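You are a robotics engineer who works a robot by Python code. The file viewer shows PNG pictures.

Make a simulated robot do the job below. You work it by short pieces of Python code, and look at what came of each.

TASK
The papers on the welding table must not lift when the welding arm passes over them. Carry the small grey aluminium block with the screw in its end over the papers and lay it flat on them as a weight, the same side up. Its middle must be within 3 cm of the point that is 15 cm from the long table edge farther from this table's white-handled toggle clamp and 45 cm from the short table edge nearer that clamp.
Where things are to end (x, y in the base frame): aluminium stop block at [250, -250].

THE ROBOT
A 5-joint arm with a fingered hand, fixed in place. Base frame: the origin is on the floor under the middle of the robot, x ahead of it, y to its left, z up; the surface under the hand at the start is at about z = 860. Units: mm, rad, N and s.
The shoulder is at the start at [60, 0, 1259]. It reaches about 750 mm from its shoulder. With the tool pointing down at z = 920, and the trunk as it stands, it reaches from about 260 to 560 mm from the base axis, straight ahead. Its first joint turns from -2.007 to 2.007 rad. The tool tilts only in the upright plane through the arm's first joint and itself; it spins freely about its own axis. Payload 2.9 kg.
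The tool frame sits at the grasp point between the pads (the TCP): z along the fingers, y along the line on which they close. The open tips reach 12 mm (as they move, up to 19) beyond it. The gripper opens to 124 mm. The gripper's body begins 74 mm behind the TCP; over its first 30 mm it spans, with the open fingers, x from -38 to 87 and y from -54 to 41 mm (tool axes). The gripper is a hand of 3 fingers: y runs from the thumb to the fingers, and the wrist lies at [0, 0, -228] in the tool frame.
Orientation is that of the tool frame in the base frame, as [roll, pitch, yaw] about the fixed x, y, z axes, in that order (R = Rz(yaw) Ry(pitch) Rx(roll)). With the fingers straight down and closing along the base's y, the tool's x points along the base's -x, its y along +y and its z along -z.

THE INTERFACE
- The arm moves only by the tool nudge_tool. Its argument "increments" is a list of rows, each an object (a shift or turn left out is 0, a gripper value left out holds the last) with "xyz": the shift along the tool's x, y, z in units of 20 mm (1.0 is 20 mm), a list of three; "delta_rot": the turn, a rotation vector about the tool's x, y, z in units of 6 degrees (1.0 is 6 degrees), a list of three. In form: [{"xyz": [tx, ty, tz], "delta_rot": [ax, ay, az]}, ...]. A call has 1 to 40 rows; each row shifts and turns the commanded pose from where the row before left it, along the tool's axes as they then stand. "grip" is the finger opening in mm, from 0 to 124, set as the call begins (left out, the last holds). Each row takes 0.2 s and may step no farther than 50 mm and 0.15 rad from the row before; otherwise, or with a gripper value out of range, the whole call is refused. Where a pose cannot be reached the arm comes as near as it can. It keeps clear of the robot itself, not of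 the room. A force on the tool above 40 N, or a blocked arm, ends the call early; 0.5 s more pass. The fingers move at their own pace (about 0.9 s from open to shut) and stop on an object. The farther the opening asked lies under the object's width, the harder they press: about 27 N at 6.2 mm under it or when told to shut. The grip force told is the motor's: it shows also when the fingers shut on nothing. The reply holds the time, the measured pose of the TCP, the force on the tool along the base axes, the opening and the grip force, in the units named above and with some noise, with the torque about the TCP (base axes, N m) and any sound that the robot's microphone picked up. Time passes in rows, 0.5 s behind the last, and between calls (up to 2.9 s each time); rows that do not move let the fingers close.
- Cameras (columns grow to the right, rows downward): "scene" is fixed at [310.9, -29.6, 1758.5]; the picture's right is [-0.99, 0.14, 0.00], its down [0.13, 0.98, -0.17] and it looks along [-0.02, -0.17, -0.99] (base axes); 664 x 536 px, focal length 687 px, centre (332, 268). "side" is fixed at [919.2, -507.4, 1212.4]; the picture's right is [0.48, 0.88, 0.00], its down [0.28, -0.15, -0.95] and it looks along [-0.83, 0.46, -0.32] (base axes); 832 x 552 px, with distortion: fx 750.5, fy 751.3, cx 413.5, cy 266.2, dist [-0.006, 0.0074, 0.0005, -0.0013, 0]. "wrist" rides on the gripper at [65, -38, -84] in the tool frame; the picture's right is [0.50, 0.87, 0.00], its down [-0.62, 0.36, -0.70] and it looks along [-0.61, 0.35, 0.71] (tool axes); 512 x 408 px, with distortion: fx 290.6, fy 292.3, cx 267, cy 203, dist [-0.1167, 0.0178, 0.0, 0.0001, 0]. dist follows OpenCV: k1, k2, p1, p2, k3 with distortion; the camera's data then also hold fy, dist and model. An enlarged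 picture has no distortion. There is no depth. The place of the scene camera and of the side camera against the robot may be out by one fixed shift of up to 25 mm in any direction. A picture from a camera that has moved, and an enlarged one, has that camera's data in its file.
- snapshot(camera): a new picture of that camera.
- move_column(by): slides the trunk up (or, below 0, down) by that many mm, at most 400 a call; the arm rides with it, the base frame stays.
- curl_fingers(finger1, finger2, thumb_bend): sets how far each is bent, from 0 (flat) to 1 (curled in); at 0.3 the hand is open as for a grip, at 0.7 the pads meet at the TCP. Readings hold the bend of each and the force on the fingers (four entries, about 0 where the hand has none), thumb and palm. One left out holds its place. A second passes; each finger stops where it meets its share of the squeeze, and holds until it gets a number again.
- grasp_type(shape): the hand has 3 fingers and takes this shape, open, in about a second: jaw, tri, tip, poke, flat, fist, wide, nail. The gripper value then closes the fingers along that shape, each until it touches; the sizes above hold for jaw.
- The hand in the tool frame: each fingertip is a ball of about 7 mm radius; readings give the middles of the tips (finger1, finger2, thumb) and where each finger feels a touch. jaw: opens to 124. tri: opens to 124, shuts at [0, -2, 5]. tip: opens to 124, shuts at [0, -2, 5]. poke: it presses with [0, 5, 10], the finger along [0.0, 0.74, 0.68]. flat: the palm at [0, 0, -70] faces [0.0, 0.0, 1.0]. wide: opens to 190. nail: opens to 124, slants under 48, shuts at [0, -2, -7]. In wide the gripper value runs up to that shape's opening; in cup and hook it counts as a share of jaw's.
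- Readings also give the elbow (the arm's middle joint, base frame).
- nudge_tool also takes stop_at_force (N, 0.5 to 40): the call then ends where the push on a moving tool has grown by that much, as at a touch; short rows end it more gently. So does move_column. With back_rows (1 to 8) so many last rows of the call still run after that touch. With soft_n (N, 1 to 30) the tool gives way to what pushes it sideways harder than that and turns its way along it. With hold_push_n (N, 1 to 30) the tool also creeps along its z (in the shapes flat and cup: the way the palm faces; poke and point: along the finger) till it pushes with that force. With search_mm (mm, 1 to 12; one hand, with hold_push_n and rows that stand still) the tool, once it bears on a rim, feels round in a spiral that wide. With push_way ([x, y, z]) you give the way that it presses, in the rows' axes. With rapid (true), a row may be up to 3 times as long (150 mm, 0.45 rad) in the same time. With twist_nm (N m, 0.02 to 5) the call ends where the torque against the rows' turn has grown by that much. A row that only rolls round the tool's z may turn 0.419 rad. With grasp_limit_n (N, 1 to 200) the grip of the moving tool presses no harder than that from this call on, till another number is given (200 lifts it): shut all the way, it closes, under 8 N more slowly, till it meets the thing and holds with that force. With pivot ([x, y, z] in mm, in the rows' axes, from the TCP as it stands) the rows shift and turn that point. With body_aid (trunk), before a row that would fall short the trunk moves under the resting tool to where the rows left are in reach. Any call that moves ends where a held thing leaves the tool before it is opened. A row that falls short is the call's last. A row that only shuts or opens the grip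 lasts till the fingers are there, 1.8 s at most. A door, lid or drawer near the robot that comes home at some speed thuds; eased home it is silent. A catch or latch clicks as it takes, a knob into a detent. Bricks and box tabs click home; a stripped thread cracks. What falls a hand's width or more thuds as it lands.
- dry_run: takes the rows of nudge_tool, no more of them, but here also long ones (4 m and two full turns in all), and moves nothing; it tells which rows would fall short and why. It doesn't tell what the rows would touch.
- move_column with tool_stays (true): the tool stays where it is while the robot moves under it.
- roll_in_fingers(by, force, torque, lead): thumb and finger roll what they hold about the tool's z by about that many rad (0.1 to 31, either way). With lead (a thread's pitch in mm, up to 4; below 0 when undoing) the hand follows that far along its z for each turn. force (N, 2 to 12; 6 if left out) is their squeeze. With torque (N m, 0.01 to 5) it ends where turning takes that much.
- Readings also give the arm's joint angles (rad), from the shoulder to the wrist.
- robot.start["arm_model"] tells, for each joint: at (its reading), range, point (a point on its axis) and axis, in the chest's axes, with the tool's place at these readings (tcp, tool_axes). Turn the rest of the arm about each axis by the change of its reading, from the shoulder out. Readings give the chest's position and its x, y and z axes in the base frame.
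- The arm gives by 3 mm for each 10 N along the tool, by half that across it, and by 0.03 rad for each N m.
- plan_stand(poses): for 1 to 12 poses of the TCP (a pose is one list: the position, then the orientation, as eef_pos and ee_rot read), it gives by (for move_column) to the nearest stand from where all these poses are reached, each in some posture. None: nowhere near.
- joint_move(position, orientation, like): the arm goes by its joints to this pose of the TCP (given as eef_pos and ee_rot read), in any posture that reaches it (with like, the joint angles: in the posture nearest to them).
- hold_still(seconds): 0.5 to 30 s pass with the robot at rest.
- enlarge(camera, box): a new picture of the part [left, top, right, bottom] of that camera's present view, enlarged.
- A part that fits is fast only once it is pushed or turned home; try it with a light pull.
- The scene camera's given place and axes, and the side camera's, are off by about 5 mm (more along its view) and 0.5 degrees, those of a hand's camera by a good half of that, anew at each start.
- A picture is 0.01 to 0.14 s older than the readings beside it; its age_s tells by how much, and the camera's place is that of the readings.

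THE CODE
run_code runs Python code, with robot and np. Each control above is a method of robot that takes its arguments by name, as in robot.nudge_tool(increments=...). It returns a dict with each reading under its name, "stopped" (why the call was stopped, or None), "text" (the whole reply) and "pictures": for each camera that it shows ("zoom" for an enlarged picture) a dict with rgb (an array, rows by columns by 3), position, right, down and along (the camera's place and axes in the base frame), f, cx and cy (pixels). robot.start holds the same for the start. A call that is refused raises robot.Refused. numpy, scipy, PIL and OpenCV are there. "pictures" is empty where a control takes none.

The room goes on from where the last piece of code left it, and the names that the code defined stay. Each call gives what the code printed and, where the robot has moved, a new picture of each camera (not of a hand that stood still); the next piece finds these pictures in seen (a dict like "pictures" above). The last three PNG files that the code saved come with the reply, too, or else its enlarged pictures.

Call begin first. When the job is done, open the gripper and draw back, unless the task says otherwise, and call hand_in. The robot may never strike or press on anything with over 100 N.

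Request:
begin()

```text
The code runs in /workdir/runs/start0.
clock: 0.0
eef_pos: [371.6, -97.7, 1066.2]
ee_rot: [-3.142, -0.001, 3.141]
ft_force: [0.0, -0.3, 0.0]
torque: [0.02, 0.0, -0.01]
gripper_width: 123.6
finger_force: 0.1
shape: jaw
bend: [0.3, 0.3, 0.3]
finger forces: [0.0, 0.0, 0.0, 0.0, 0.0, 0.0]
fingertips: [[59.5, 33.8, 4.7], [-59.1, 33.3, 4.7], [0.8, -69.1, 5.0]]
joint angles: [0.305, 0.609, 0.0, 2.066, 0.0, 0.468, -1.876]
elbow: [245.1, -58.9, 1482.4]
trunk travel left (down, up): [-800.0, 190.0]
chest position: [1.4, 1.4, 1258.7]
chest axes: [[1.0, 0.0002, -0.0005], [-0.0002, 1.0, -0.0006], [0.0005, 0.0006, 1.0]]
at 0 s; pictures: scene, wrist, side
```

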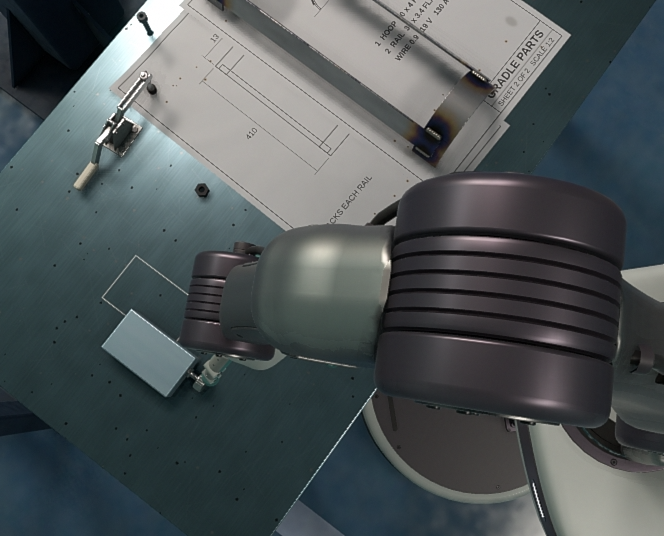

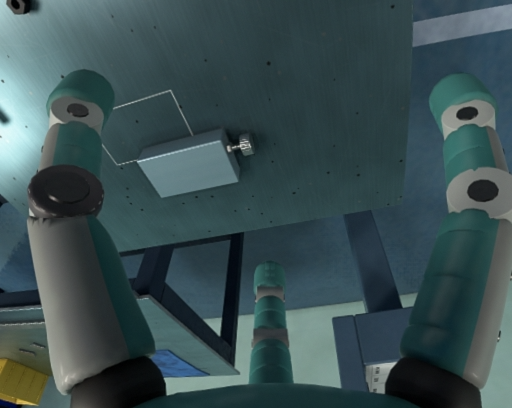

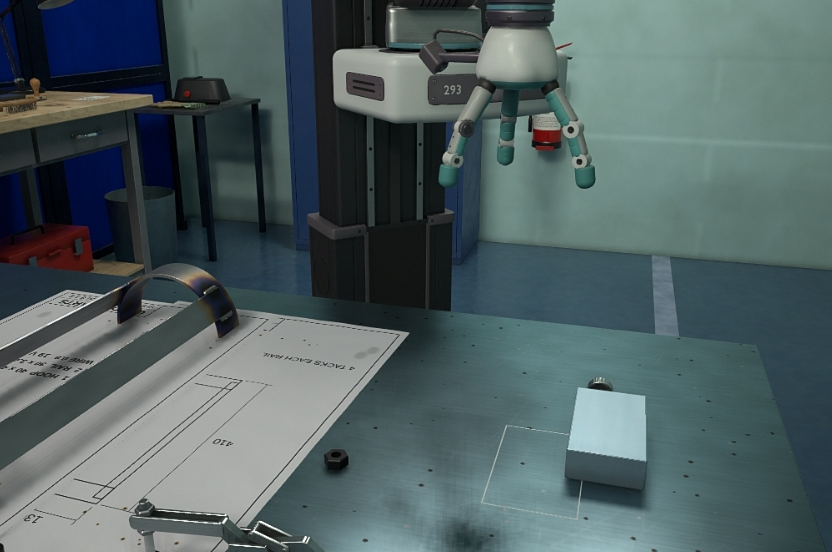

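```python
s=robot.start
for k,v in s.items():
    if k not in('pictures','text'): print(k,v)
for c,p in s['pictures'].items():
    print(c,{k:(v if k!='rgb' else v.shape) for k,v in p.items()})
from PIL import Image
for c,p in s['pictures'].items():
    im=Image.fromarray(p['rgb']); im=im.resize((im.width*2,im.height*2),Image.LANCZOS); im.save(f'{c}0.png')
```

```text
stopped None
clock 0.0
eef_pos [371.6, -97.7, 1066.2]
ee_rot [-3.142, -0.001, 3.141]
ft_force [0.0, -0.3, 0.0]
torque [0.02, 0.0, -0.01]
gripper_width 123.6
finger_force 0.1
shape jaw
bend [0.3, 0.3, 0.3]
finger forces [0.0, 0.0, 0.0, 0.0, 0.0, 0.0]
fingertips [[59.5, 33.8, 4.7], [-59.1, 33.3, 4.7], [0.8, -69.1, 5.0]]
joint angles [0.305, 0.609, 0.0, 2.066, 0.0, 0.468, -1.876]
elbow [245.1, -58.9, 1482.4]
trunk travel left (down, up) [-800.0, 190.0]
chest position [1.4, 1.4, 1258.7]
chest axes [[1.0, 0.0002, -0.0005], [-0.0002, 1.0, -0.0006], [0.0005, 0.0006, 1.0]]
arm_model {'at': [0.30473, 0.60842, 0.0, 2.06612, 0.0, 0.46722, -1.87553], 'range': [[-1.95477, 1.95477], [-0.31416, 2.70526], [0.0, 0.0], [0.03491, 2.56563], [0.0, 0.0], [-2.00713, 2.00713], [-3.00197, 3.00197]], 'point': [[59.4, -0.7, -99.9], [59.3, -0.8, 0.1], [107.4, -15.9, 72.5], [245.2, -59.4, 222.4], [304.4, -78.0, 172.7], [370.6, -98.7, 35.4], [370.6, -98.6, -34.6]], 'axis': [[0.0005, 0.0006, -1.0], [0.3, 0.954, 0.0008], [0.0, 0.0, 0.0], [0.3, 0.954, 0.0008], [0.0, 0.0, 0.0], [0.3, 0.954, 0.0008], [0.0006, 0.0006, -1.0]], 'slides': [False, False, False, False, False, False, False], 'tcp': [370.7, -98.5, -192.8], 'tool_axes': [[-1.0, -0.0001, -0.0006], [-0.0001, 1.0, 0.0006], [0.0006, 0.0006, -1.0]]}
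scene {'position': array([ 310.9,  -29.6, 1758.5]), 'right': array([-0.9907,  0.1364,  0.    ]), 'down': array([ 0.1344,  0.9761, -0.1711]), 'along': array([-0.0233, -0.1695, -0.9853]), 'f': 687.2, 'cx': 332.0, 'cy': 268.0, 'age_s': 0.022, 'rgb': (536, 664, 3)}
wrist {'position': array([ 306.3, -136.2, 1150.4]), 'right': array([-0.5011,  0.8654, -0.0014]), 'down': array([0.6158, 0.3577, 0.702 ]), 'along': array([ 0.608 ,  0.3509, -0.7122]), 'f': 290.6, 'cx': 267.0, 'cy': 203.0, 'fy': 292.3, 'dist': array([-1.167e-01,  1.780e-02,  0.000e+00,  1.000e-04,  0.000e+00]), 'model': 'radial', 'age_s': 0.045, 'rgb': (408, 512, 3)}
side {'position': array([ 919.2, -507.4, 1212.4]), 'right': array([0.4811, 0.8767, 0.    ]), 'down': array([ 0.2789, -0.153 , -0.9481]), 'along': array([-0.8311,  0.4561, -0.3181]), 'f': 750.5, 'cx': 413.5, 'cy': 266.2, 'fy': 751.3, 'dist': array([-0.006 ,  0.0074,  0.0005, -0.0013,  0.    ]), 'model': 'radial', 'age_s': 0.021, 'rgb': (552, 832, 3)}
at 0 s; pictures: scene0.png, wrist0.png, side0.png
```

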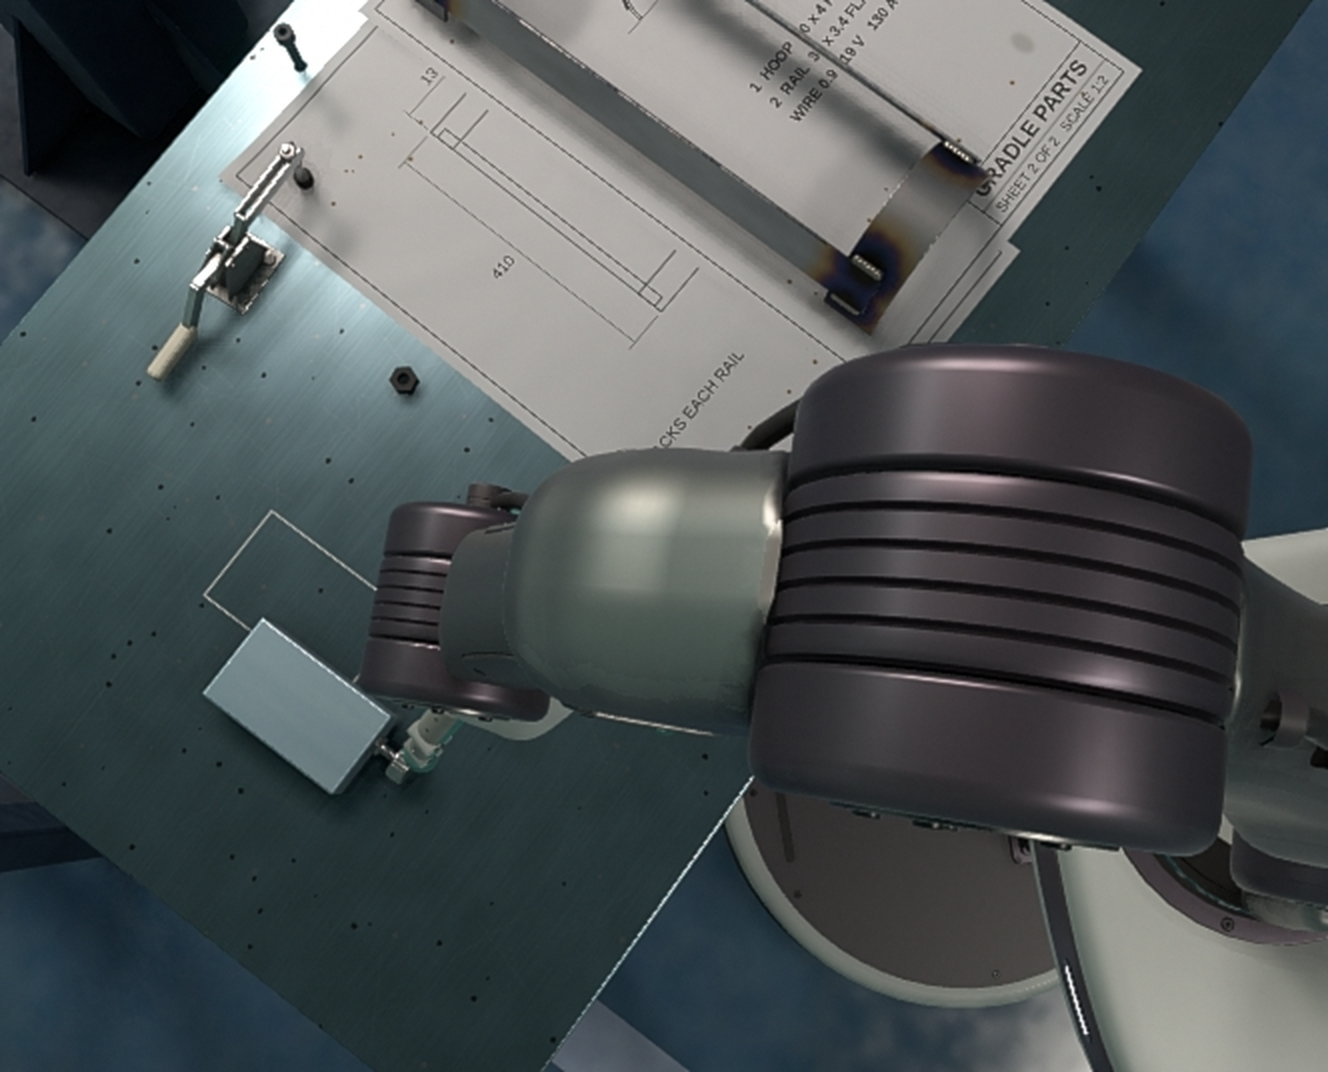

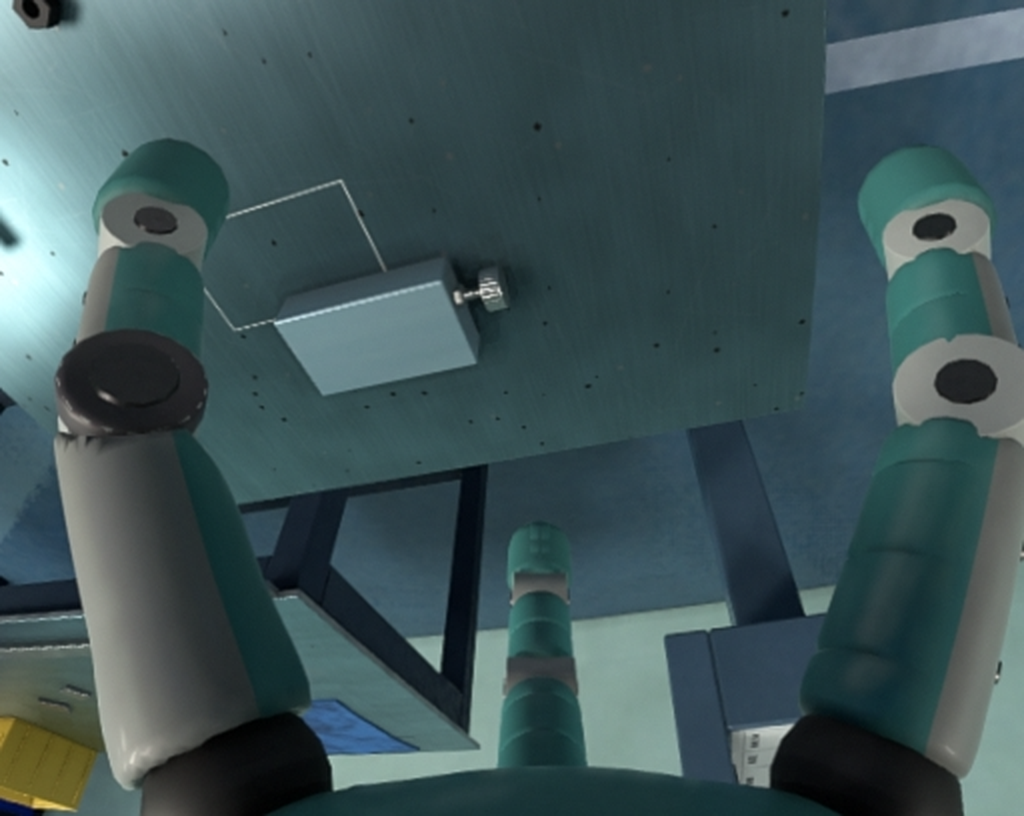

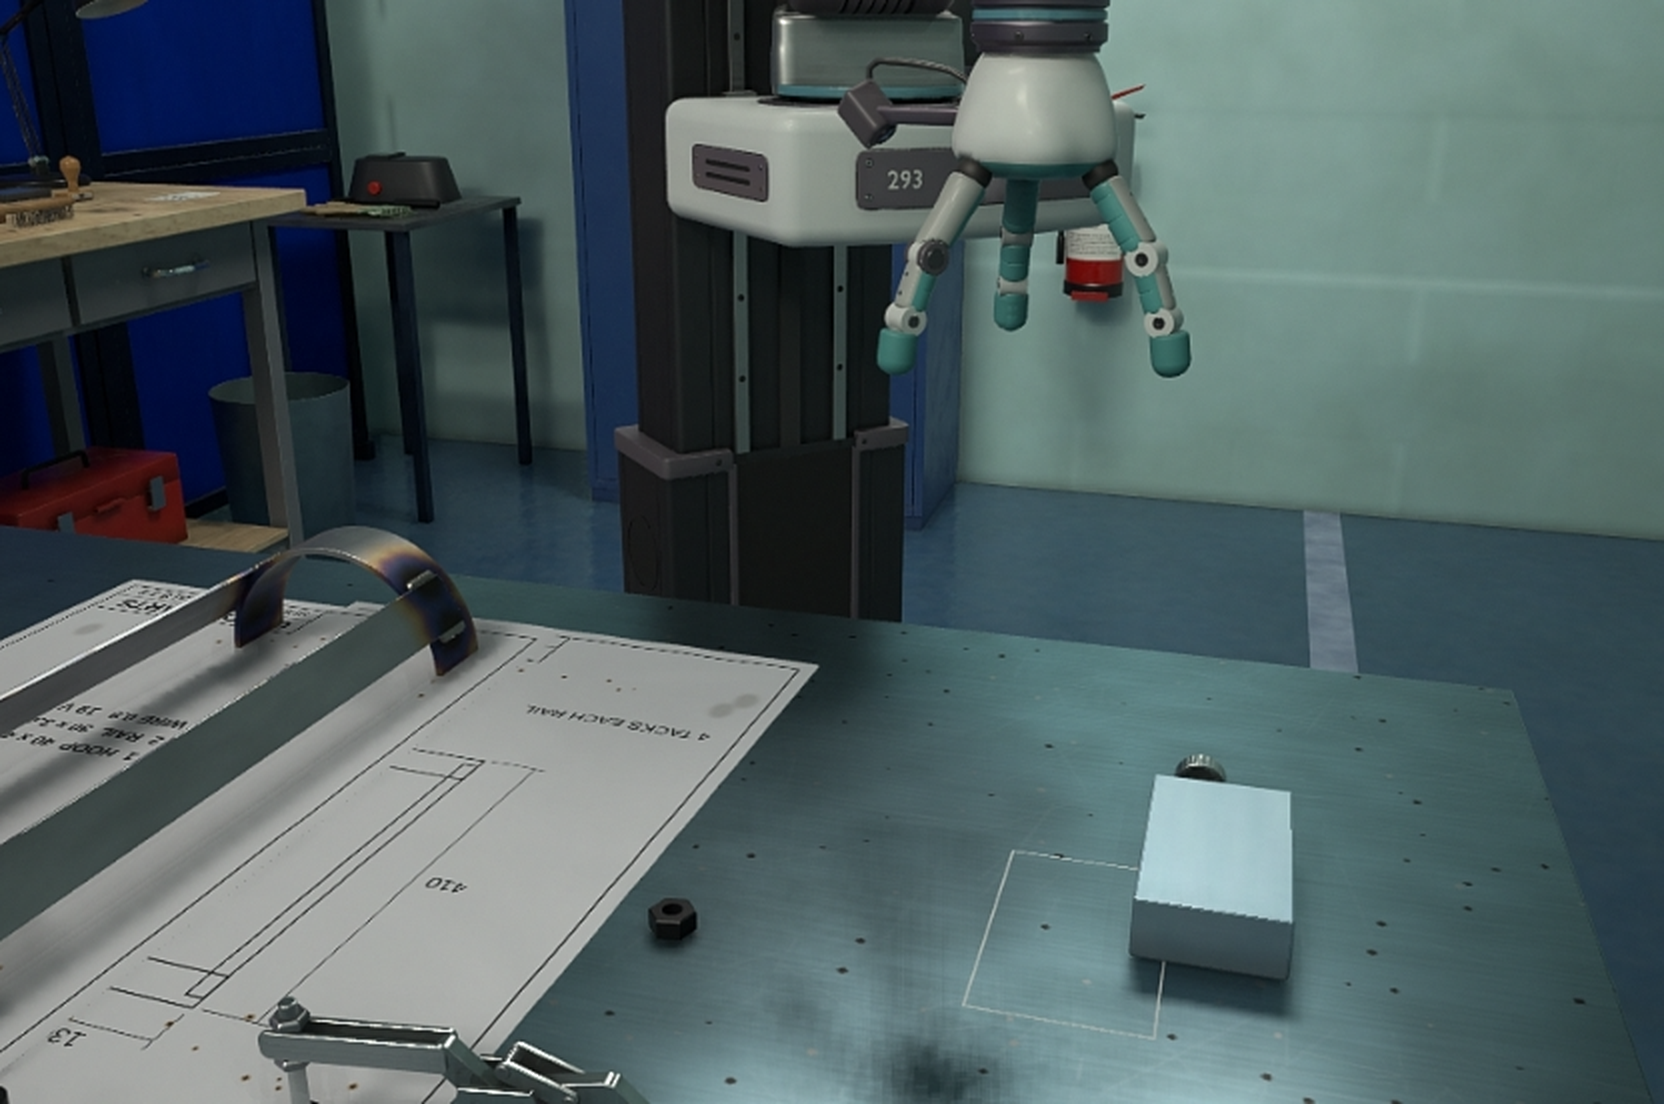

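```python
import cv2
from scipy.spatial.transform import Rotation as Rot
np.set_printoptions(precision=1,suppress=True)
def ray(p,u,v):
    fx=p['f']; fy=p.get('fy',fx)
    if 'dist' in p and p['dist'] is not None:
        K=np.array([[fx,0,p['cx']],[0,fy,p['cy']],[0,0,1]])
        x,y=cv2.undistortPointsIter(np.array([[[u,v]]],float),K,np.array(p['dist'],float),None,None,(3,100,1e-9))[0,0]
    else: x,y=(u-p['cx'])/fx,(v-p['cy'])/fy
    d=np.array(p['along'])+x*np.array(p['right'])+y*np.array(p['down'])
    return np.array(p['position'],float),d/np.linalg.norm(d)
def onz(p,u,v,z):
    o,d=ray(p,u,v); return o+d*(z-o[2])/d[2]
def proj(p,P):
    q=np.array(P,float)-p['position']; x=q@p['right'];y=q@p['down'];z=q@p['along']
    x/=z;y/=z
    if 'dist' in p:
        k1,k2,p1,p2,k3=p['dist'];r=x*x+y*y;f=1+k1*r+k2*r*r+k3*r**3
        x,y=x*f+2*p1*x*y+p2*(r+2*x*x),y*f+p1*(r+2*y*y)+2*p2*x*y
    return np.array([p['cx']+p['f']*x,p['cy']+p.get('fy',p['f'])*y])
def tri(obs):
    A=np.zeros((3,3));b=np.zeros(3);rs=[ray(*o) for o in obs]
    for o,d in rs:
        M=np.eye(3)-np.outer(d,d);A+=M;b+=M@o
    P=np.linalg.solve(A,b)
    return P,[round(float(np.linalg.norm(np.cross(P-o,d))),1) for o,d in rs]
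S0,W0,D0=[s['pictures'][k] for k in('scene','wrist','side')]
h=lambda u,v:(u/2-.25,v/2-.25)
pts={'A':((262,619),(275,321),(1135,900)),'B':((204,692),(324,394),(1292,922)),'C':((332,794),(477,362),(1290,792)),'D':((390,717),(441,279),(1156,775)),
'nut':((404,379),(36,8),(672,910))}
for k,(a,b,c) in pts.items():
    print(k,tri([(S0,*h(*a)),(W0,*h(*b)),(D0,*h(*c))]),tri([(S0,*h(*a)),(D0,*h(*c))]),'wrist@890',onz(W0,*h(*b),890))
print('chalk',tri([(S0,*h(205,595)),(W0,*h(236,329)),(D0,*h(1155,1037))]),onz(W0,*h(236,329),860),onz(S0,*h(205,595),860),onz(D0,*h(1155,1037),860))
print('chalk2',tri([(W0,*h(342,181)),(D0,*h(1013,851))]),onz(W0,*h(342,181),860),onz(D0,*h(1013,851),860))
for n,l in {'scene':[(0,345),(240,80),(330,0),(0,775),(390,1071),(548,1071),(752,778),(1130,330),(1315,0)]}.items():
    for q in l: print(n,q,onz(S0,*h(*q),860))
for q in [(803,409),(826,40),(240,503)]: print('wrist',q,onz(W0,*h(*q),860))
for q in [(1513,690),(1663,1080),(620,593),(0,528),(818,665)]: print('side',q,onz(D0,*h(*q),860))
print(proj(S0,[250,-250,860])*2,proj(D0,[250,-250,860])*2)
```

```text
A (array([ 542.8, -164.4,  897.1]), [7.3, 5.0, 3.4]) (array([ 544.7, -163.4,  900.1]), [4.9, 4.9]) wrist@890 [ 543.8 -168.   890. ]
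B (array([ 583. , -123.9,  897.4]), [7.0, 5.2, 3.2]) (array([ 584.2, -122.3,  900.3]), [4.6, 4.6]) wrist@890 [ 585.3 -127.3  890. ]
C (array([510.8, -52.3, 898.5]), [7.4, 5.7, 3.5]) (array([511.1, -49.7, 900.7]), [4.9, 4.9]) wrist@890 [514.  -55.3 890. ]
D (array([470.5, -93.4, 898.9]), [6.9, 5.2, 2.8]) (array([471.5, -91.3, 901. ]), [4.5, 4.5]) wrist@890 [472.8 -96.6 890. ]
nut (array([ 441.3, -310. ,  880.7]), [5.2, 4.0, 5.0]) (array([ 444. , -311.5,  884.4]), [4.1, 4.1]) wrist@890 [ 433.4 -300.4  890. ]
chalk (array([ 584.8, -188.4,  871.7]), [7.2, 5.2, 3.2]) [ 590.3 -193.1  860. ] [ 594.8 -186.7  860. ] [ 569.1 -177.2  860. ]
chalk2 (array([ 455. , -160.6,  874.4]), [0.1, 0.1]) [ 462.8 -161.8  860. ] [ 435.3 -146.   860. ]
scene (0, 345) [ 719.2 -376.7  860. ]
scene (240, 80) [ 541.3 -548.1  860. ]
scene (330, 0) [ 472.6 -600.6  860. ]
scene (0, 775) [734.9 -88.1 860. ]
scene (390, 1071) [504.7 126.6 860. ]
scene (548, 1071) [407.4 140.  860. ]
scene (752, 778) [255.4 -20.1 860. ]
scene (1130, 330) [ -44.  -282.4  860. ]
scene (1315, 0) [-221.9 -505.   860. ]
wrist (803, 409) [459.  175.8 860. ]
wrist (826, 40) [286.    4.9 860. ]
wrist (240, 503) [ 785.5 -156.8  860. ]
side (1513, 690) [428.1 203.2 860. ]
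side (1663, 1080) [674.7 -35.  860. ]
side (620, 593) [  41.7 -181.9  860. ]
side (0, 528) [-308.6 -536.7  860. ]
side (818, 665) [ 208.5 -123.7  860. ]
[709.  432.5] [642.9 739.2]
at 0 s; pictures: none, as the robot has not moved
```

```python
last=s
def pose(r=None):
    r=r or last
    return np.array(r['eef_pos'],float),Rot.from_euler('xyz',r['ee_rot'])
def Rdown(ydeg):
    a=np.radians(ydeg); y=np.array([np.cos(a),np.sin(a),0]); z=np.array([0,0,-1.]); x=np.cross(y,z)
    return Rot.from_matrix(np.c_[x,y,z])
def rows_to(P,R=None,step=20,rstep=0.08,frm=None,ease=True):
    p0,R0=frm or pose()
    P=np.array(P,float); R=R0 if R is None else R
    rv=(R0.inv()*R).as_rotvec()
    n=int(max(1,np.ceil(np.linalg.norm(P-p0)/step),np.ceil(np.linalg.norm(rv)/rstep)))
    if ease and n>2:
        w=np.r_[.33,.67,np.ones(n-2),.67,.33]
    else: w=np.ones(n)
    w=w/w.sum()
    rows=[];Rc=R0
    for k in w:
        d=Rc.inv().apply((P-p0)*k)
        rows.append({'xyz':(d/20).tolist(),'delta_rot':(rv*k/np.radians(6)).tolist()})
        Rc=Rc*Rot.from_rotvec(rv*k)
    return rows
def show(r):
    print({k:r.get(k) for k in('stopped','clock','eef_pos','ee_rot','ft_force','torque','gripper_width','finger_force','finger forces','fingertips','bend','joint angles','chest position')})
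def go(P,R=None,step=20,rstep=0.08,ease=True,**kw):
    global last
    last=robot.nudge_tool(increments=rows_to(P,R,step,rstep,ease=ease),**kw); show(last); return last
Rg=Rdown(45)
for P in ([500,-110,1010],[537,-102,1000],[537,-102,875],[258,-242,875]):
    print(P,robot.dry_run(increments=rows_to(P,Rg))['text'])
```

```text
[500, -110, 1010] every row is in reach
fingertips at the last pose, as now bent (base frame): [[482.0, -44.0, 1005.0], [566.0, -128.0, 1005.0], [451.0, -159.0, 1005.0]]
[537, -102, 1000] every row is in reach
fingertips at the last pose, as now bent (base frame): [[519.0, -36.0, 995.0], [602.0, -120.0, 995.0], [488.0, -151.0, 995.0]]
[537, -102, 875] every row is in reach
fingertips at the last pose, as now bent (base frame): [[519.0, -36.0, 870.0], [602.0, -120.0, 870.0], [488.0, -151.0, 870.0]]
[258, -242, 875] every row is in reach
fingertips at the last pose, as now bent (base frame): [[240.0, -177.0, 869.0], [324.0, -260.0, 869.0], [209.0, -291.0, 869.0]]
at 0 s; pictures: scene, wrist, side
```

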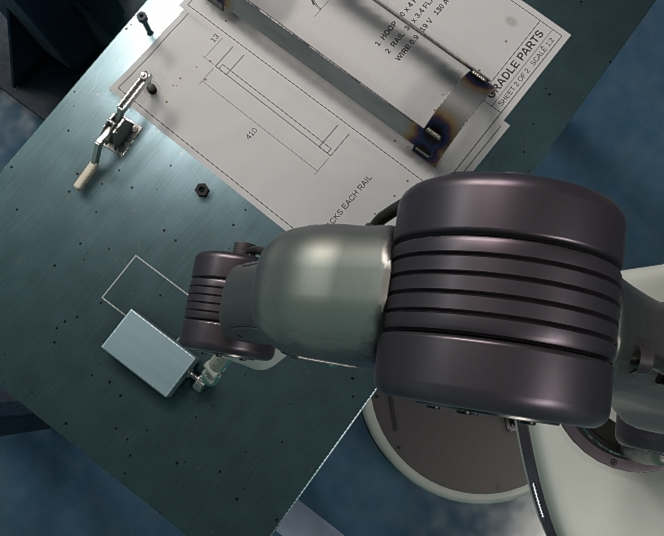

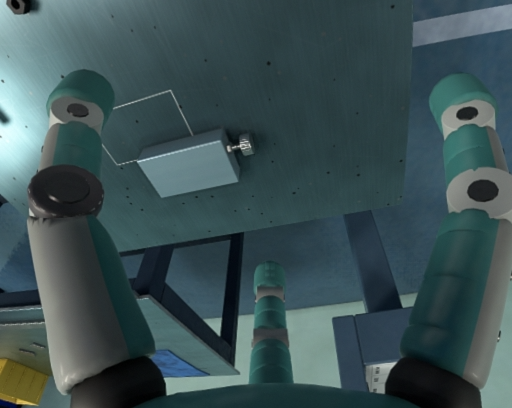

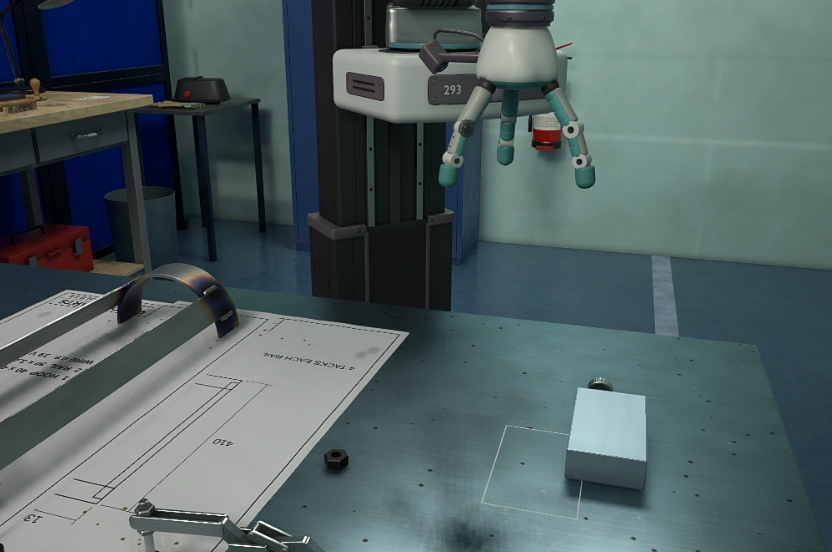

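```python
r=go([500,-80,990],Rg)
r=robot.hold_still(seconds=0.5); last=r; show(r)
W1=robot.snapshot(camera='wrist')['pictures']['wrist']
D1=robot.snapshot(camera='side')['pictures']['side']
def save(p,name,k=2):
    im=Image.fromarray(p['rgb']); im.resize((im.width*k,im.height*k),Image.LANCZOS).save(name)
save(W1,'w1.png');save(D1,'d1.png')
print({k:v for k,v in W1.items() if k!='rgb'})
```

```text
{'stopped': None, 'clock': 3.5, 'eef_pos': [499.9, -79.7, 989.6], 'ee_rot': [-3.141, -0.001, 2.362], 'ft_force': [-0.2, -0.3, -0.4], 'torque': [0.03, 0.01, -0.01], 'gripper_width': 123.6, 'finger_force': 0.0, 'finger forces': [0.1, 0.0, 0.0, 0.0, 0.0, 0.0], 'fingertips': [[59.5, 33.8, 4.7], [-59.1, 33.3, 4.7], [0.8, -69.1, 5.0]], 'bend': [0.3, 0.3, 0.3], 'joint angles': [0.182, 1.075, 0.0, 1.361, 0.0, 0.707, -0.97], 'chest position': [1.3, 1.7, 1259.0]}
{'stopped': None, 'clock': 4.0, 'eef_pos': [500.1, -79.8, 989.8], 'ee_rot': [-3.141, 0.001, 2.362], 'ft_force': [-0.3, 0.3, 0.4], 'torque': [0.0, 0.01, -0.04], 'gripper_width': 123.6, 'finger_force': 0.1, 'finger forces': [0.1, 0.0, 0.0, 0.0, 0.0, 0.1], 'fingertips': [[59.5, 33.8, 4.7], [-59.1, 33.3, 4.7], [0.8, -69.1, 5.0]], 'bend': [0.3, 0.3, 0.3], 'joint angles': [0.182, 1.075, 0.0, 1.36, 0.0, 0.707, -0.97], 'chest position': [1.3, 1.7, 1259.0]}
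{'position': array([ 427.2,  -62.5, 1074.1]), 'right': array([ 0.3,  1. , -0. ]), 'down': array([ 0.7, -0.2,  0.7]), 'along': array([ 0.7, -0.2, -0.7]), 'f': 290.6, 'cx': 267.0, 'cy': 203.0, 'fy': 292.3, 'dist': array([-0.1,  0. ,  0. ,  0. ,  0. ]), 'model': 'radial', 'age_s': 0.036}
at 4 s; pictures: scene, wrist, side, w1.png, d1.png
```

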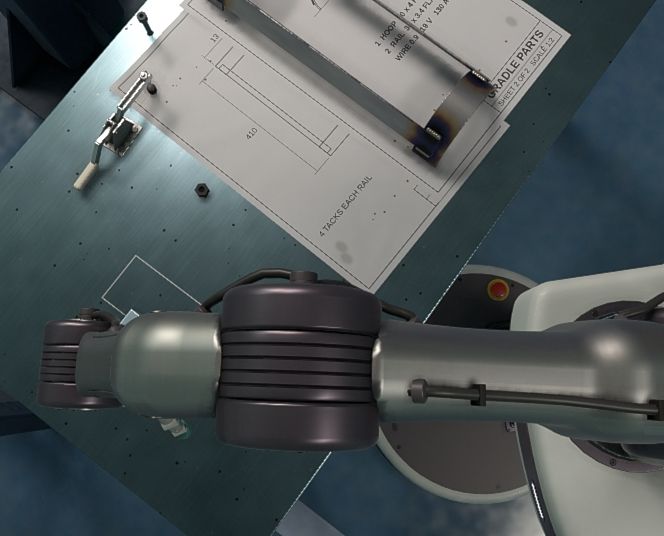

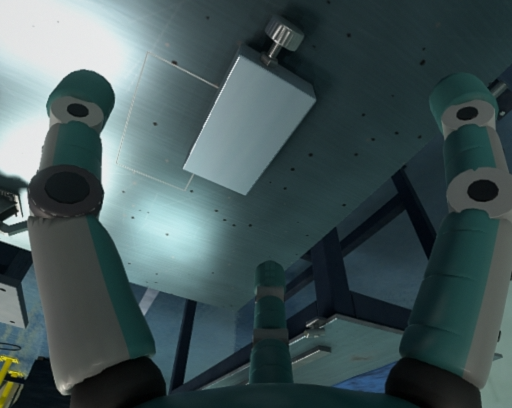

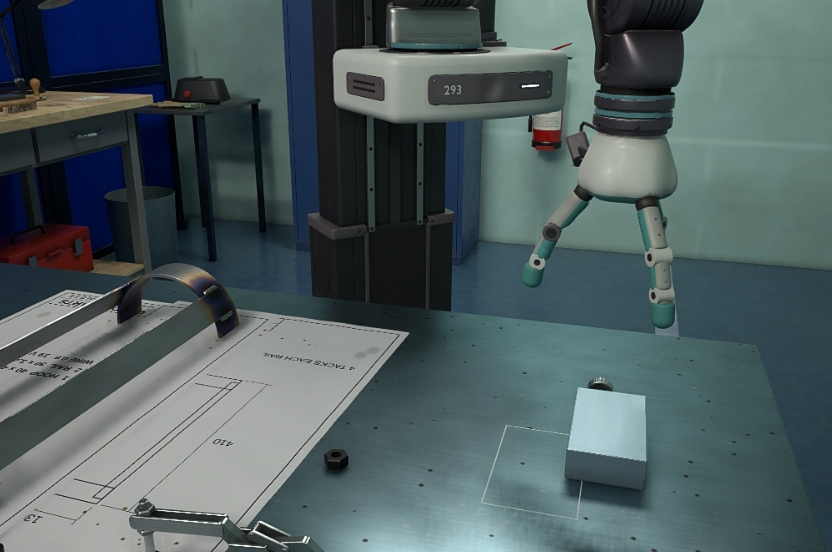

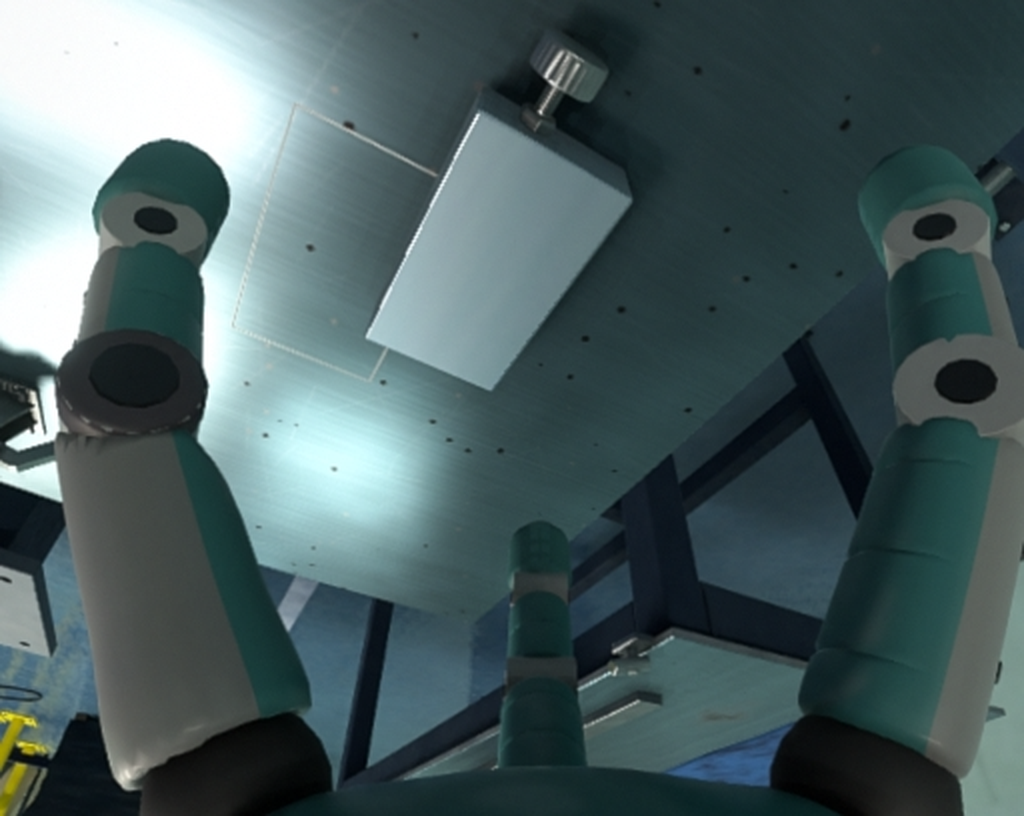

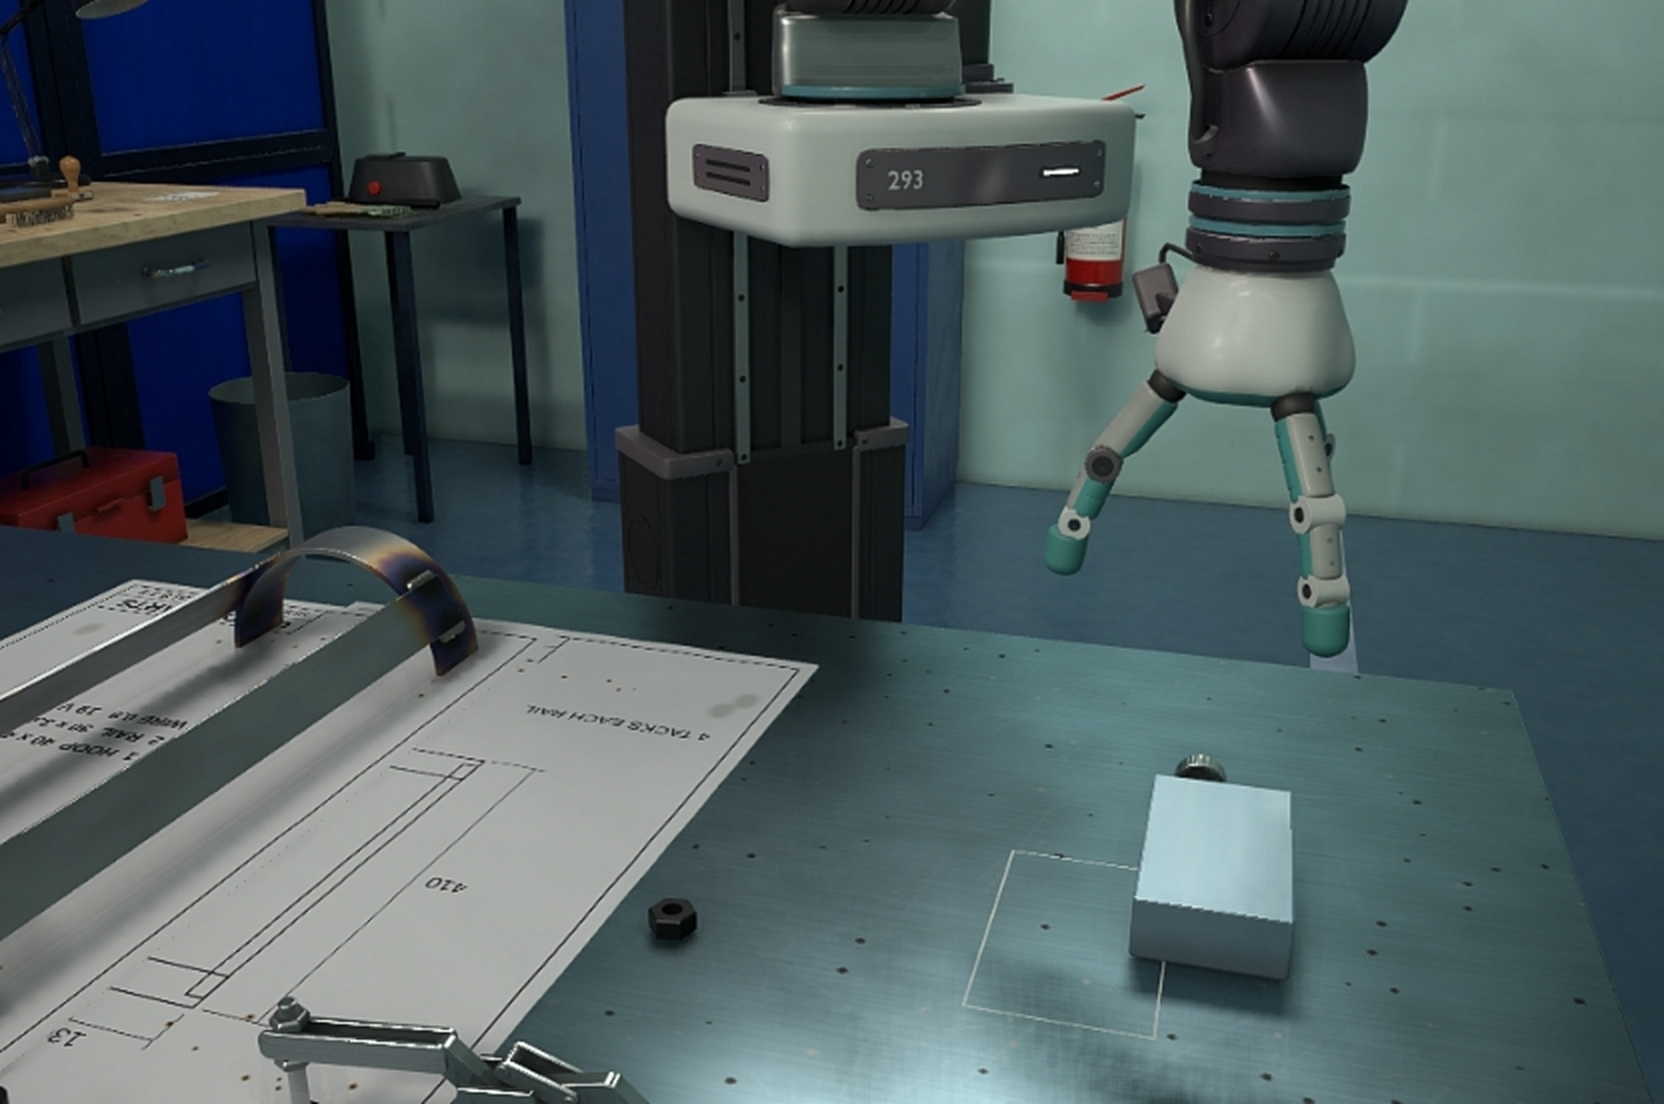

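```python
S1=seen['scene']
w1={'A':(366,336),'B':(492,390),'C':(633,200),'D':(480,110)}
for k in 'ABCD':
    print(k,tri([(W0,*h(*pts[k][1])),(W1,*h(*w1[k]))]),[onz(W1,*h(*w1[k]),z) for z in (885,890)])
for a,b in [((236,329),(371,380)),((342,181),(295,105)),((273,243),(310,247)),((361,213),(349,125)),((588,385),(844,124)),((393,394),(585,339)),((424,393),(621,310))]:
    print(tri([(W0,*h(*a)),(W1,*h(*b))]))
# side camera offset from the fingertips
p,R=pose()
for t in last['fingertips']: print(p+R.apply(t),proj(D1,p+R.apply(t))*2)
p,R=pose(s)
for t in s['fingertips']: print(p+R.apply(t),proj(D0,p+R.apply(t))*2)
print([proj(W1,pose()[0]+pose()[1].apply(t))*2 for t in last['fingertips']])
z=robot.enlarge(camera='wrist',box=[160,0,340,210])['pictures']['zoom']; Z1=z
print({k:v for k,v in z.items() if k!='rgb'},z['rgb'].shape)
```

```text
A (array([ 552.6, -169.2,  880.5]), [0.1, 0.1]) [array([ 549.8, -166.7,  885. ]), array([ 546.5, -164. ,  890. ])]
B (array([ 595.8, -127. ,  880.3]), [0.0, 0.0]) [array([ 591.7, -125.4,  885. ]), array([ 587.4, -123.8,  890. ])]
C (array([522.2, -52. , 879.6]), [0.1, 0.1]) [array([519.5, -52.1, 885. ]), array([517. , -52.4, 890. ])]
D (array([479.6, -94.8, 879. ]), [0.2, 0.2]) [array([477.9, -93.7, 885. ]), array([476.6, -92.9, 890. ])]
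(array([ 597. , -194.4,  853.1]), [0.0, 0.0])
(array([ 464.9, -162.2,  856.4]), [0.2, 0.2])
(array([ 519.5, -186. ,  855.5]), [0.5, 0.5])
(array([ 477.8, -146.9,  855.3]), [0.2, 0.2])
(array([521.7,  31.2, 855.4]), [0.5, 0.5])
(array([597.9, -82.9, 854.8]), [0.2, 0.2])
(array([586.5, -63.8, 853.9]), [0.4, 0.4])
[481.5 -13.9 985. ] [1330.2  573.4]
[565.5 -97.7 985.1] [1339.1  679.4]
[ 451.  -128.4  984.8] [1080.   596.7]
[ 312.1  -63.9 1061.6] [1019.3  345.1]
[ 430.7  -64.4 1061.5] [1177.3  393.1]
[ 370.8 -166.8 1061.2] [906.1 391.8]
[array([896.5, 205.8]), array([538.2, 547.1]), array([189.9, 200.2])]
{'position': array([ 427.2,  -62.5, 1074.1]), 'right': array([ 0.3,  1. , -0. ]), 'down': array([ 0.7, -0.2,  0.7]), 'along': array([ 0.7, -0.2, -0.7]), 'f': 528.3, 'cx': 290.1, 'cy': 396.6, 'age_s': 0.036} (410, 512, 3)
at 4 s; pictures: 012_zoom.png
```

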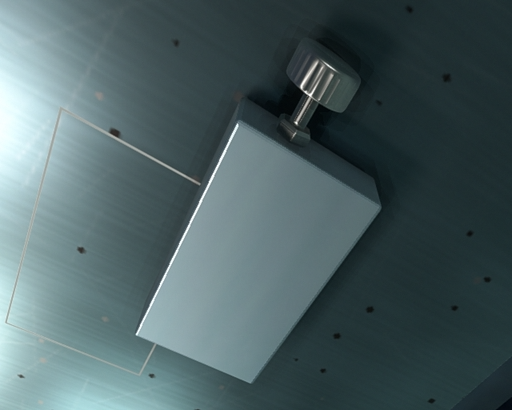

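```python
C=np.array([535.5,-110.0]); ang=44.7
Rg=Rdown(ang); ey=Rg.apply([0,1,0])[:2]; ex=Rg.apply([1,0,0])[:2]
T=C+ey*12
r=go([*T,935],Rg,step=15)
for g in (100,83,70,124):
    last=robot.nudge_tool(increments=[{}]*3,grip=g); print(g,last['gripper_width'],last['fingertips'],last['bend'])
    if g==83:
        W2=robot.snapshot(camera='wrist')['pictures']['wrist']; save(W2,'w2.png')
        D2=robot.enlarge(camera='side',box=[500,280,740,510])['pictures']['zoom']; save(D2,'d2.png',1)
show(last)
```

```text
{'stopped': None, 'clock': 5.8, 'eef_pos': [543.8, -103.6, 934.2], 'ee_rot': [-3.14, 0.001, 2.351], 'ft_force': [0.4, -0.2, 0.0], 'torque': [0.0, -0.02, -0.01], 'gripper_width': 123.6, 'finger_force': 0.1, 'finger forces': [0.0, 0.0, 0.0, 0.1, 0.0, 0.0], 'fingertips': [[59.5, 33.8, 4.7], [-59.1, 33.3, 4.7], [0.8, -69.1, 5.0]], 'bend': [0.3, 0.3, 0.3], 'joint angles': [0.211, 1.395, 0.0, 0.841, 0.0, 0.906, -0.991], 'chest position': [1.6, 1.5, 1259.0]}
100 98.2 [[49.7, 27.6, 4.7], [-48.9, 28.0, 4.5], [-0.1, -57.1, 5.2]] [0.38, 0.38, 0.39]
83 83.2 [[41.4, 23.2, 5.0], [-40.7, 23.8, 5.3], [-0.1, -48.2, 5.2]] [0.44, 0.44, 0.43]
70 69.2 [[35.8, 21.6, 4.9], [-36.4, 21.4, 5.2], [0.5, -42.2, 4.9]] [0.48, 0.48, 0.48]
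124 123.1 [[60.3, 35.7, 5.1], [-60.4, 33.2, 5.4], [0.2, -68.5, 4.2]] [0.29, 0.3, 0.3]
{'stopped': None, 'clock': 11.8, 'eef_pos': [543.8, -103.4, 934.3], 'ee_rot': [3.142, 0.002, 2.351], 'ft_force': [0.5, 0.1, 0.1], 'torque': [-0.02, -0.01, 0.0], 'gripper_width': 123.1, 'finger_force': 0.1, 'finger forces': [0.0, 0.1, 0.1, 0.0, 0.0, 0.1], 'fingertips': [[60.3, 35.7, 5.1], [-60.4, 33.2, 5.4], [0.2, -68.5, 4.2]], 'bend': [0.29, 0.3, 0.3], 'joint angles': [0.211, 1.393, 0.0, 0.845, 0.0, 0.902, -0.991], 'chest position': [1.5, 1.6, 1259.0]}
at 12 s; pictures: scene, wrist, side, w2.png, d2.png
```

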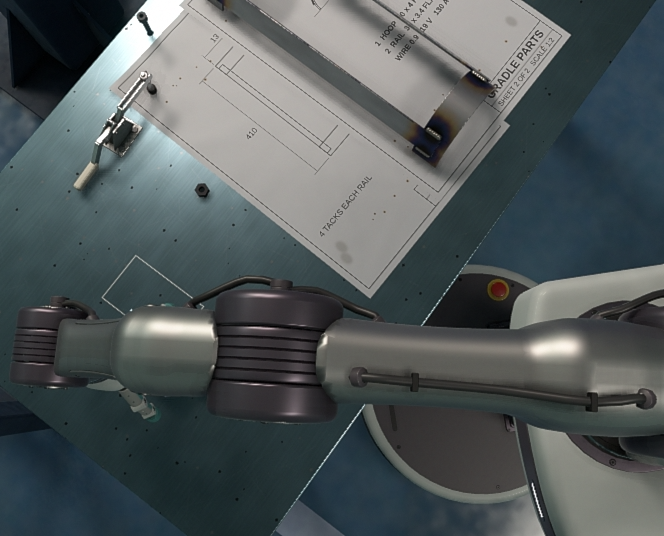

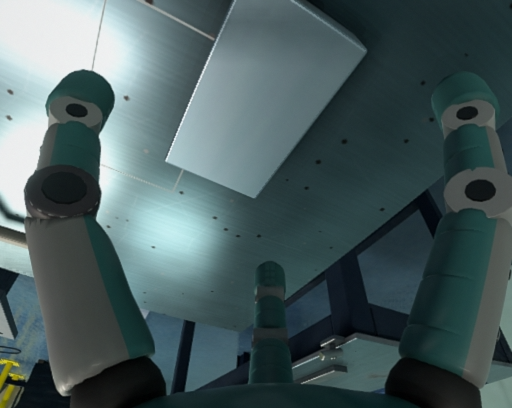

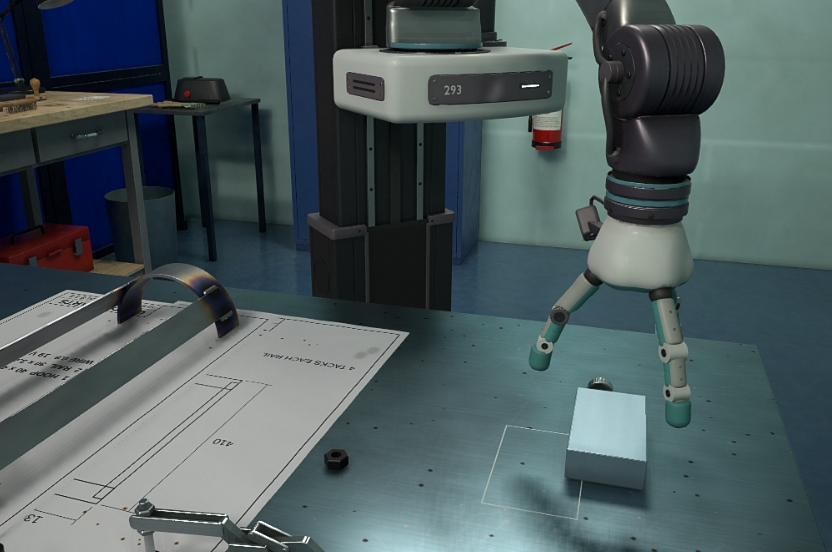

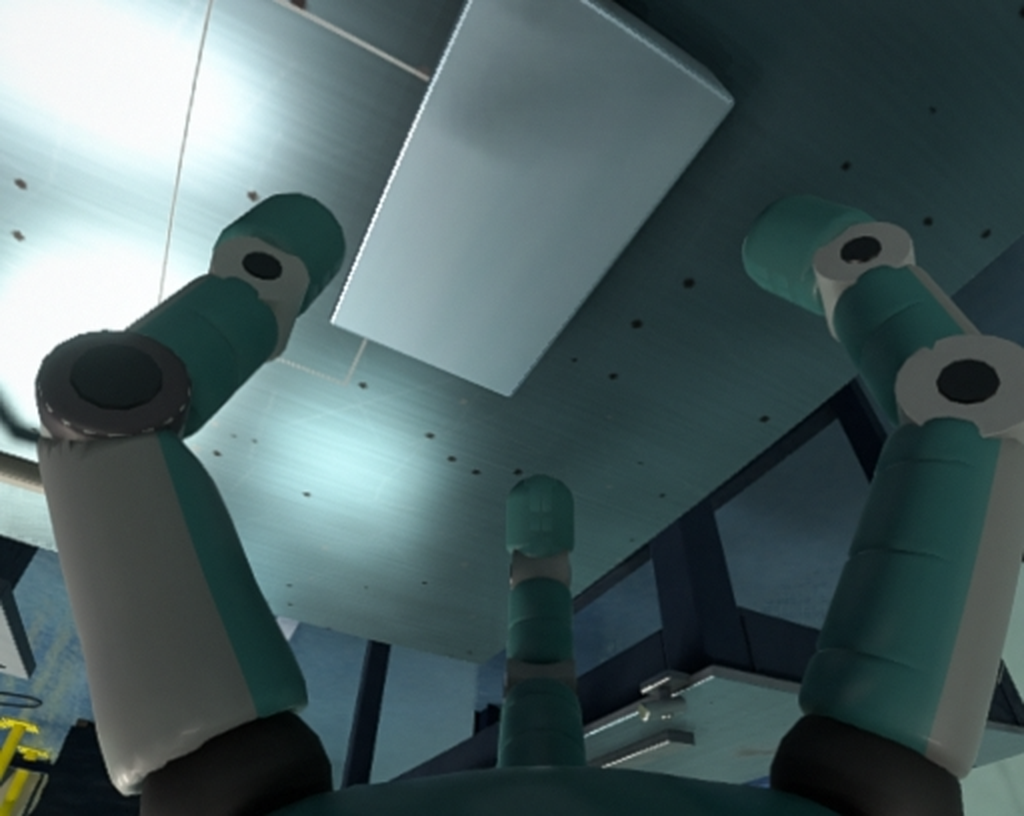

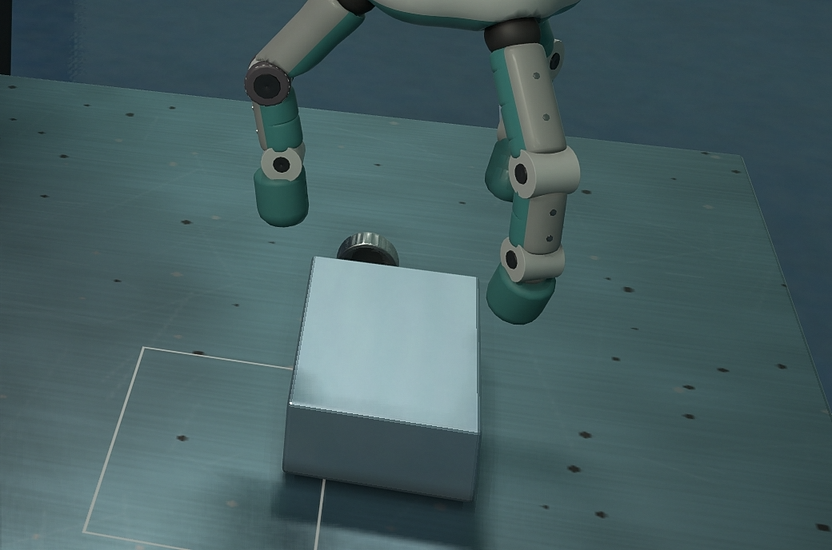

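```python
w2={'A':(331,321),'B':(511,396),'C':(735,101)}
for k in 'ABC':
    print(k,tri([(W0,*h(*pts[k][1])),(W1,*h(*w1[k])),(W2,*h(*w2[k]))]),tri([(W1,*h(*w1[k])),(W2,*h(*w2[k]))]),[onz(W2,*h(*w2[k]),z) for z in (880,885)])
p,R=pose()
for z in (880,885):
    print(z,[R.inv().apply(onz(W2,*h(*w2[k]),z)-p) for k in 'ABC'])
# height from the side zoom
for a,b in [((290,403),(283,470)),((479,433),(472,501))]:
    P=onz(D2,*a,900); o,d=ray(D2,*b); t=np.linalg.norm((P-o)[:2])/np.linalg.norm(d[:2]); print(P,o+d*t)
for q in [(290,403),(479,433),(477,277),(314,257)]: print(onz(D2,*q,900))
```

```text
A (array([ 552.6, -169.2,  880.7]), [0.3, 0.1, 0.4]) (array([ 552.6, -169.2,  881. ]), [0.3, 0.3]) [array([ 553.5, -170. ,  880. ]), array([ 550.5, -167. ,  885. ])]
B (array([ 597.1, -127. ,  879.5]), [0.3, 0.5, 0.8]) (array([ 569.9, -117.2,  910.4]), [0.2, 0.2]) [array([ 597.5, -126.7,  880. ]), array([ 593. , -125.1,  885. ])]
C (array([520.8, -51.6, 881.9]), [1.1, 0.4, 1.5]) (array([517.7, -52.2, 889.4]), [0.4, 0.4]) [array([521.4, -49.6, 880. ]), array([519.6, -50.9, 885. ])]
880 [array([-54. , -40. ,  54.4]), array([-54.2,  21.8,  54.4]), array([54. , 22. , 54.2])]
885 [array([-49.8, -39.9,  49.4]), array([-50. ,  19.7,  49.4]), array([54.4, 19.8, 49.2])]
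[ 540.7 -166.1  900. ] [ 540.3 -166.5  875.1]
[ 582.  -125.9  900. ] [ 582.1 -125.8  875.5]
[ 540.7 -166.1  900. ]
[ 582.  -125.9  900. ]
[508.2 -52.7 900. ]
[468.  -94.2 900. ]
at 12 s; pictures: none, as the robot has not moved
```

```python
p,R=pose()
T=p[:2]+2*ex+2*ey
r=go([*T,895],Rg,step=8,stop_at_force=5)
r=go([*T,865],Rg,step=2,ease=False,stop_at_force=3)
print(r['text'])
```

```text
{'stopped': None, 'clock': 14.1, 'eef_pos': [543.6, -99.8, 895.9], 'ee_rot': [-3.139, -0.001, 2.343], 'ft_force': [0.7, 0.4, 0.0], 'torque': [-0.01, 0.01, 0.04], 'gripper_width': 123.1, 'finger_force': 0.0, 'finger forces': [0.1, 0.0, 0.0, 0.1, 0.0, 0.1], 'fingertips': [[60.3, 35.7, 5.1], [-60.4, 33.2, 5.4], [0.2, -68.5, 4.2]], 'bend': [0.29, 0.3, 0.3], 'joint angles': [0.204, 1.529, 0.0, 0.71, 0.0, 0.904, -0.976], 'chest position': [1.5, 1.6, 1259.0]}
{'stopped': "stopped in row 16: the force on the tool changed by as much as was asked; the commanded pose now lies on the row's line, as far along as the tool got", 'clock': 17.7, 'eef_pos': [543.6, -100.4, 870.4], 'ee_rot': [-3.14, -0.001, 2.35], 'ft_force': [-0.7, -0.6, 1.6], 'torque': [-0.02, -0.02, -0.02], 'gripper_width': 123.2, 'finger_force': 0.1, 'finger forces': [0.3, 0.7, 0.0, 0.0, 0.2, 0.1], 'fingertips': [[60.8, 34.7, 4.6], [-60.7, 34.8, 4.3], [0.2, -68.5, 4.2]], 'bend': [0.3, 0.29, 0.3], 'joint angles': [0.204, 1.641, 0.0, 0.555, 0.0, 0.948, -0.984], 'chest position': [1.3, 1.7, 1259.0]}
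clock: 17.7
eef_pos: [543.6, -100.4, 870.4]
ee_rot: [-3.14, -0.001, 2.35]
ft_force: [-0.7, -0.6, 1.6]
torque: [-0.02, -0.02, -0.02]
gripper_width: 123.2
finger_force: 0.1
shape: jaw
bend: [0.3, 0.29, 0.3]
finger forces: [0.3, 0.7, 0.0, 0.0, 0.2, 0.1]
fingertips: [[60.8, 34.7, 4.6], [-60.7, 34.8, 4.3], [0.2, -68.5, 4.2]]
touch: [-, [-59.7, 34.4, 10.7], -]
joint angles: [0.204, 1.641, 0.0, 0.555, 0.0, 0.948, -0.984]
elbow: [344.7, -60.8, 1204.8]
joints allow a turn about the tool's z of: [3.84, -1.92]
trunk travel left (down, up): [-800.0, 190.0]
chest position: [1.3, 1.7, 1259.0]
chest axes: [[1.0, 0.0, -0.0011], [0.0, 1.0, -0.0007], [0.0011, 0.0007, 1.0]]
stopped in row 16: the force on the tool changed by as much as was asked; the commanded pose now lies on the row's line, as far along as the tool got
at 18 s; pictures: scene, wrist, side
```

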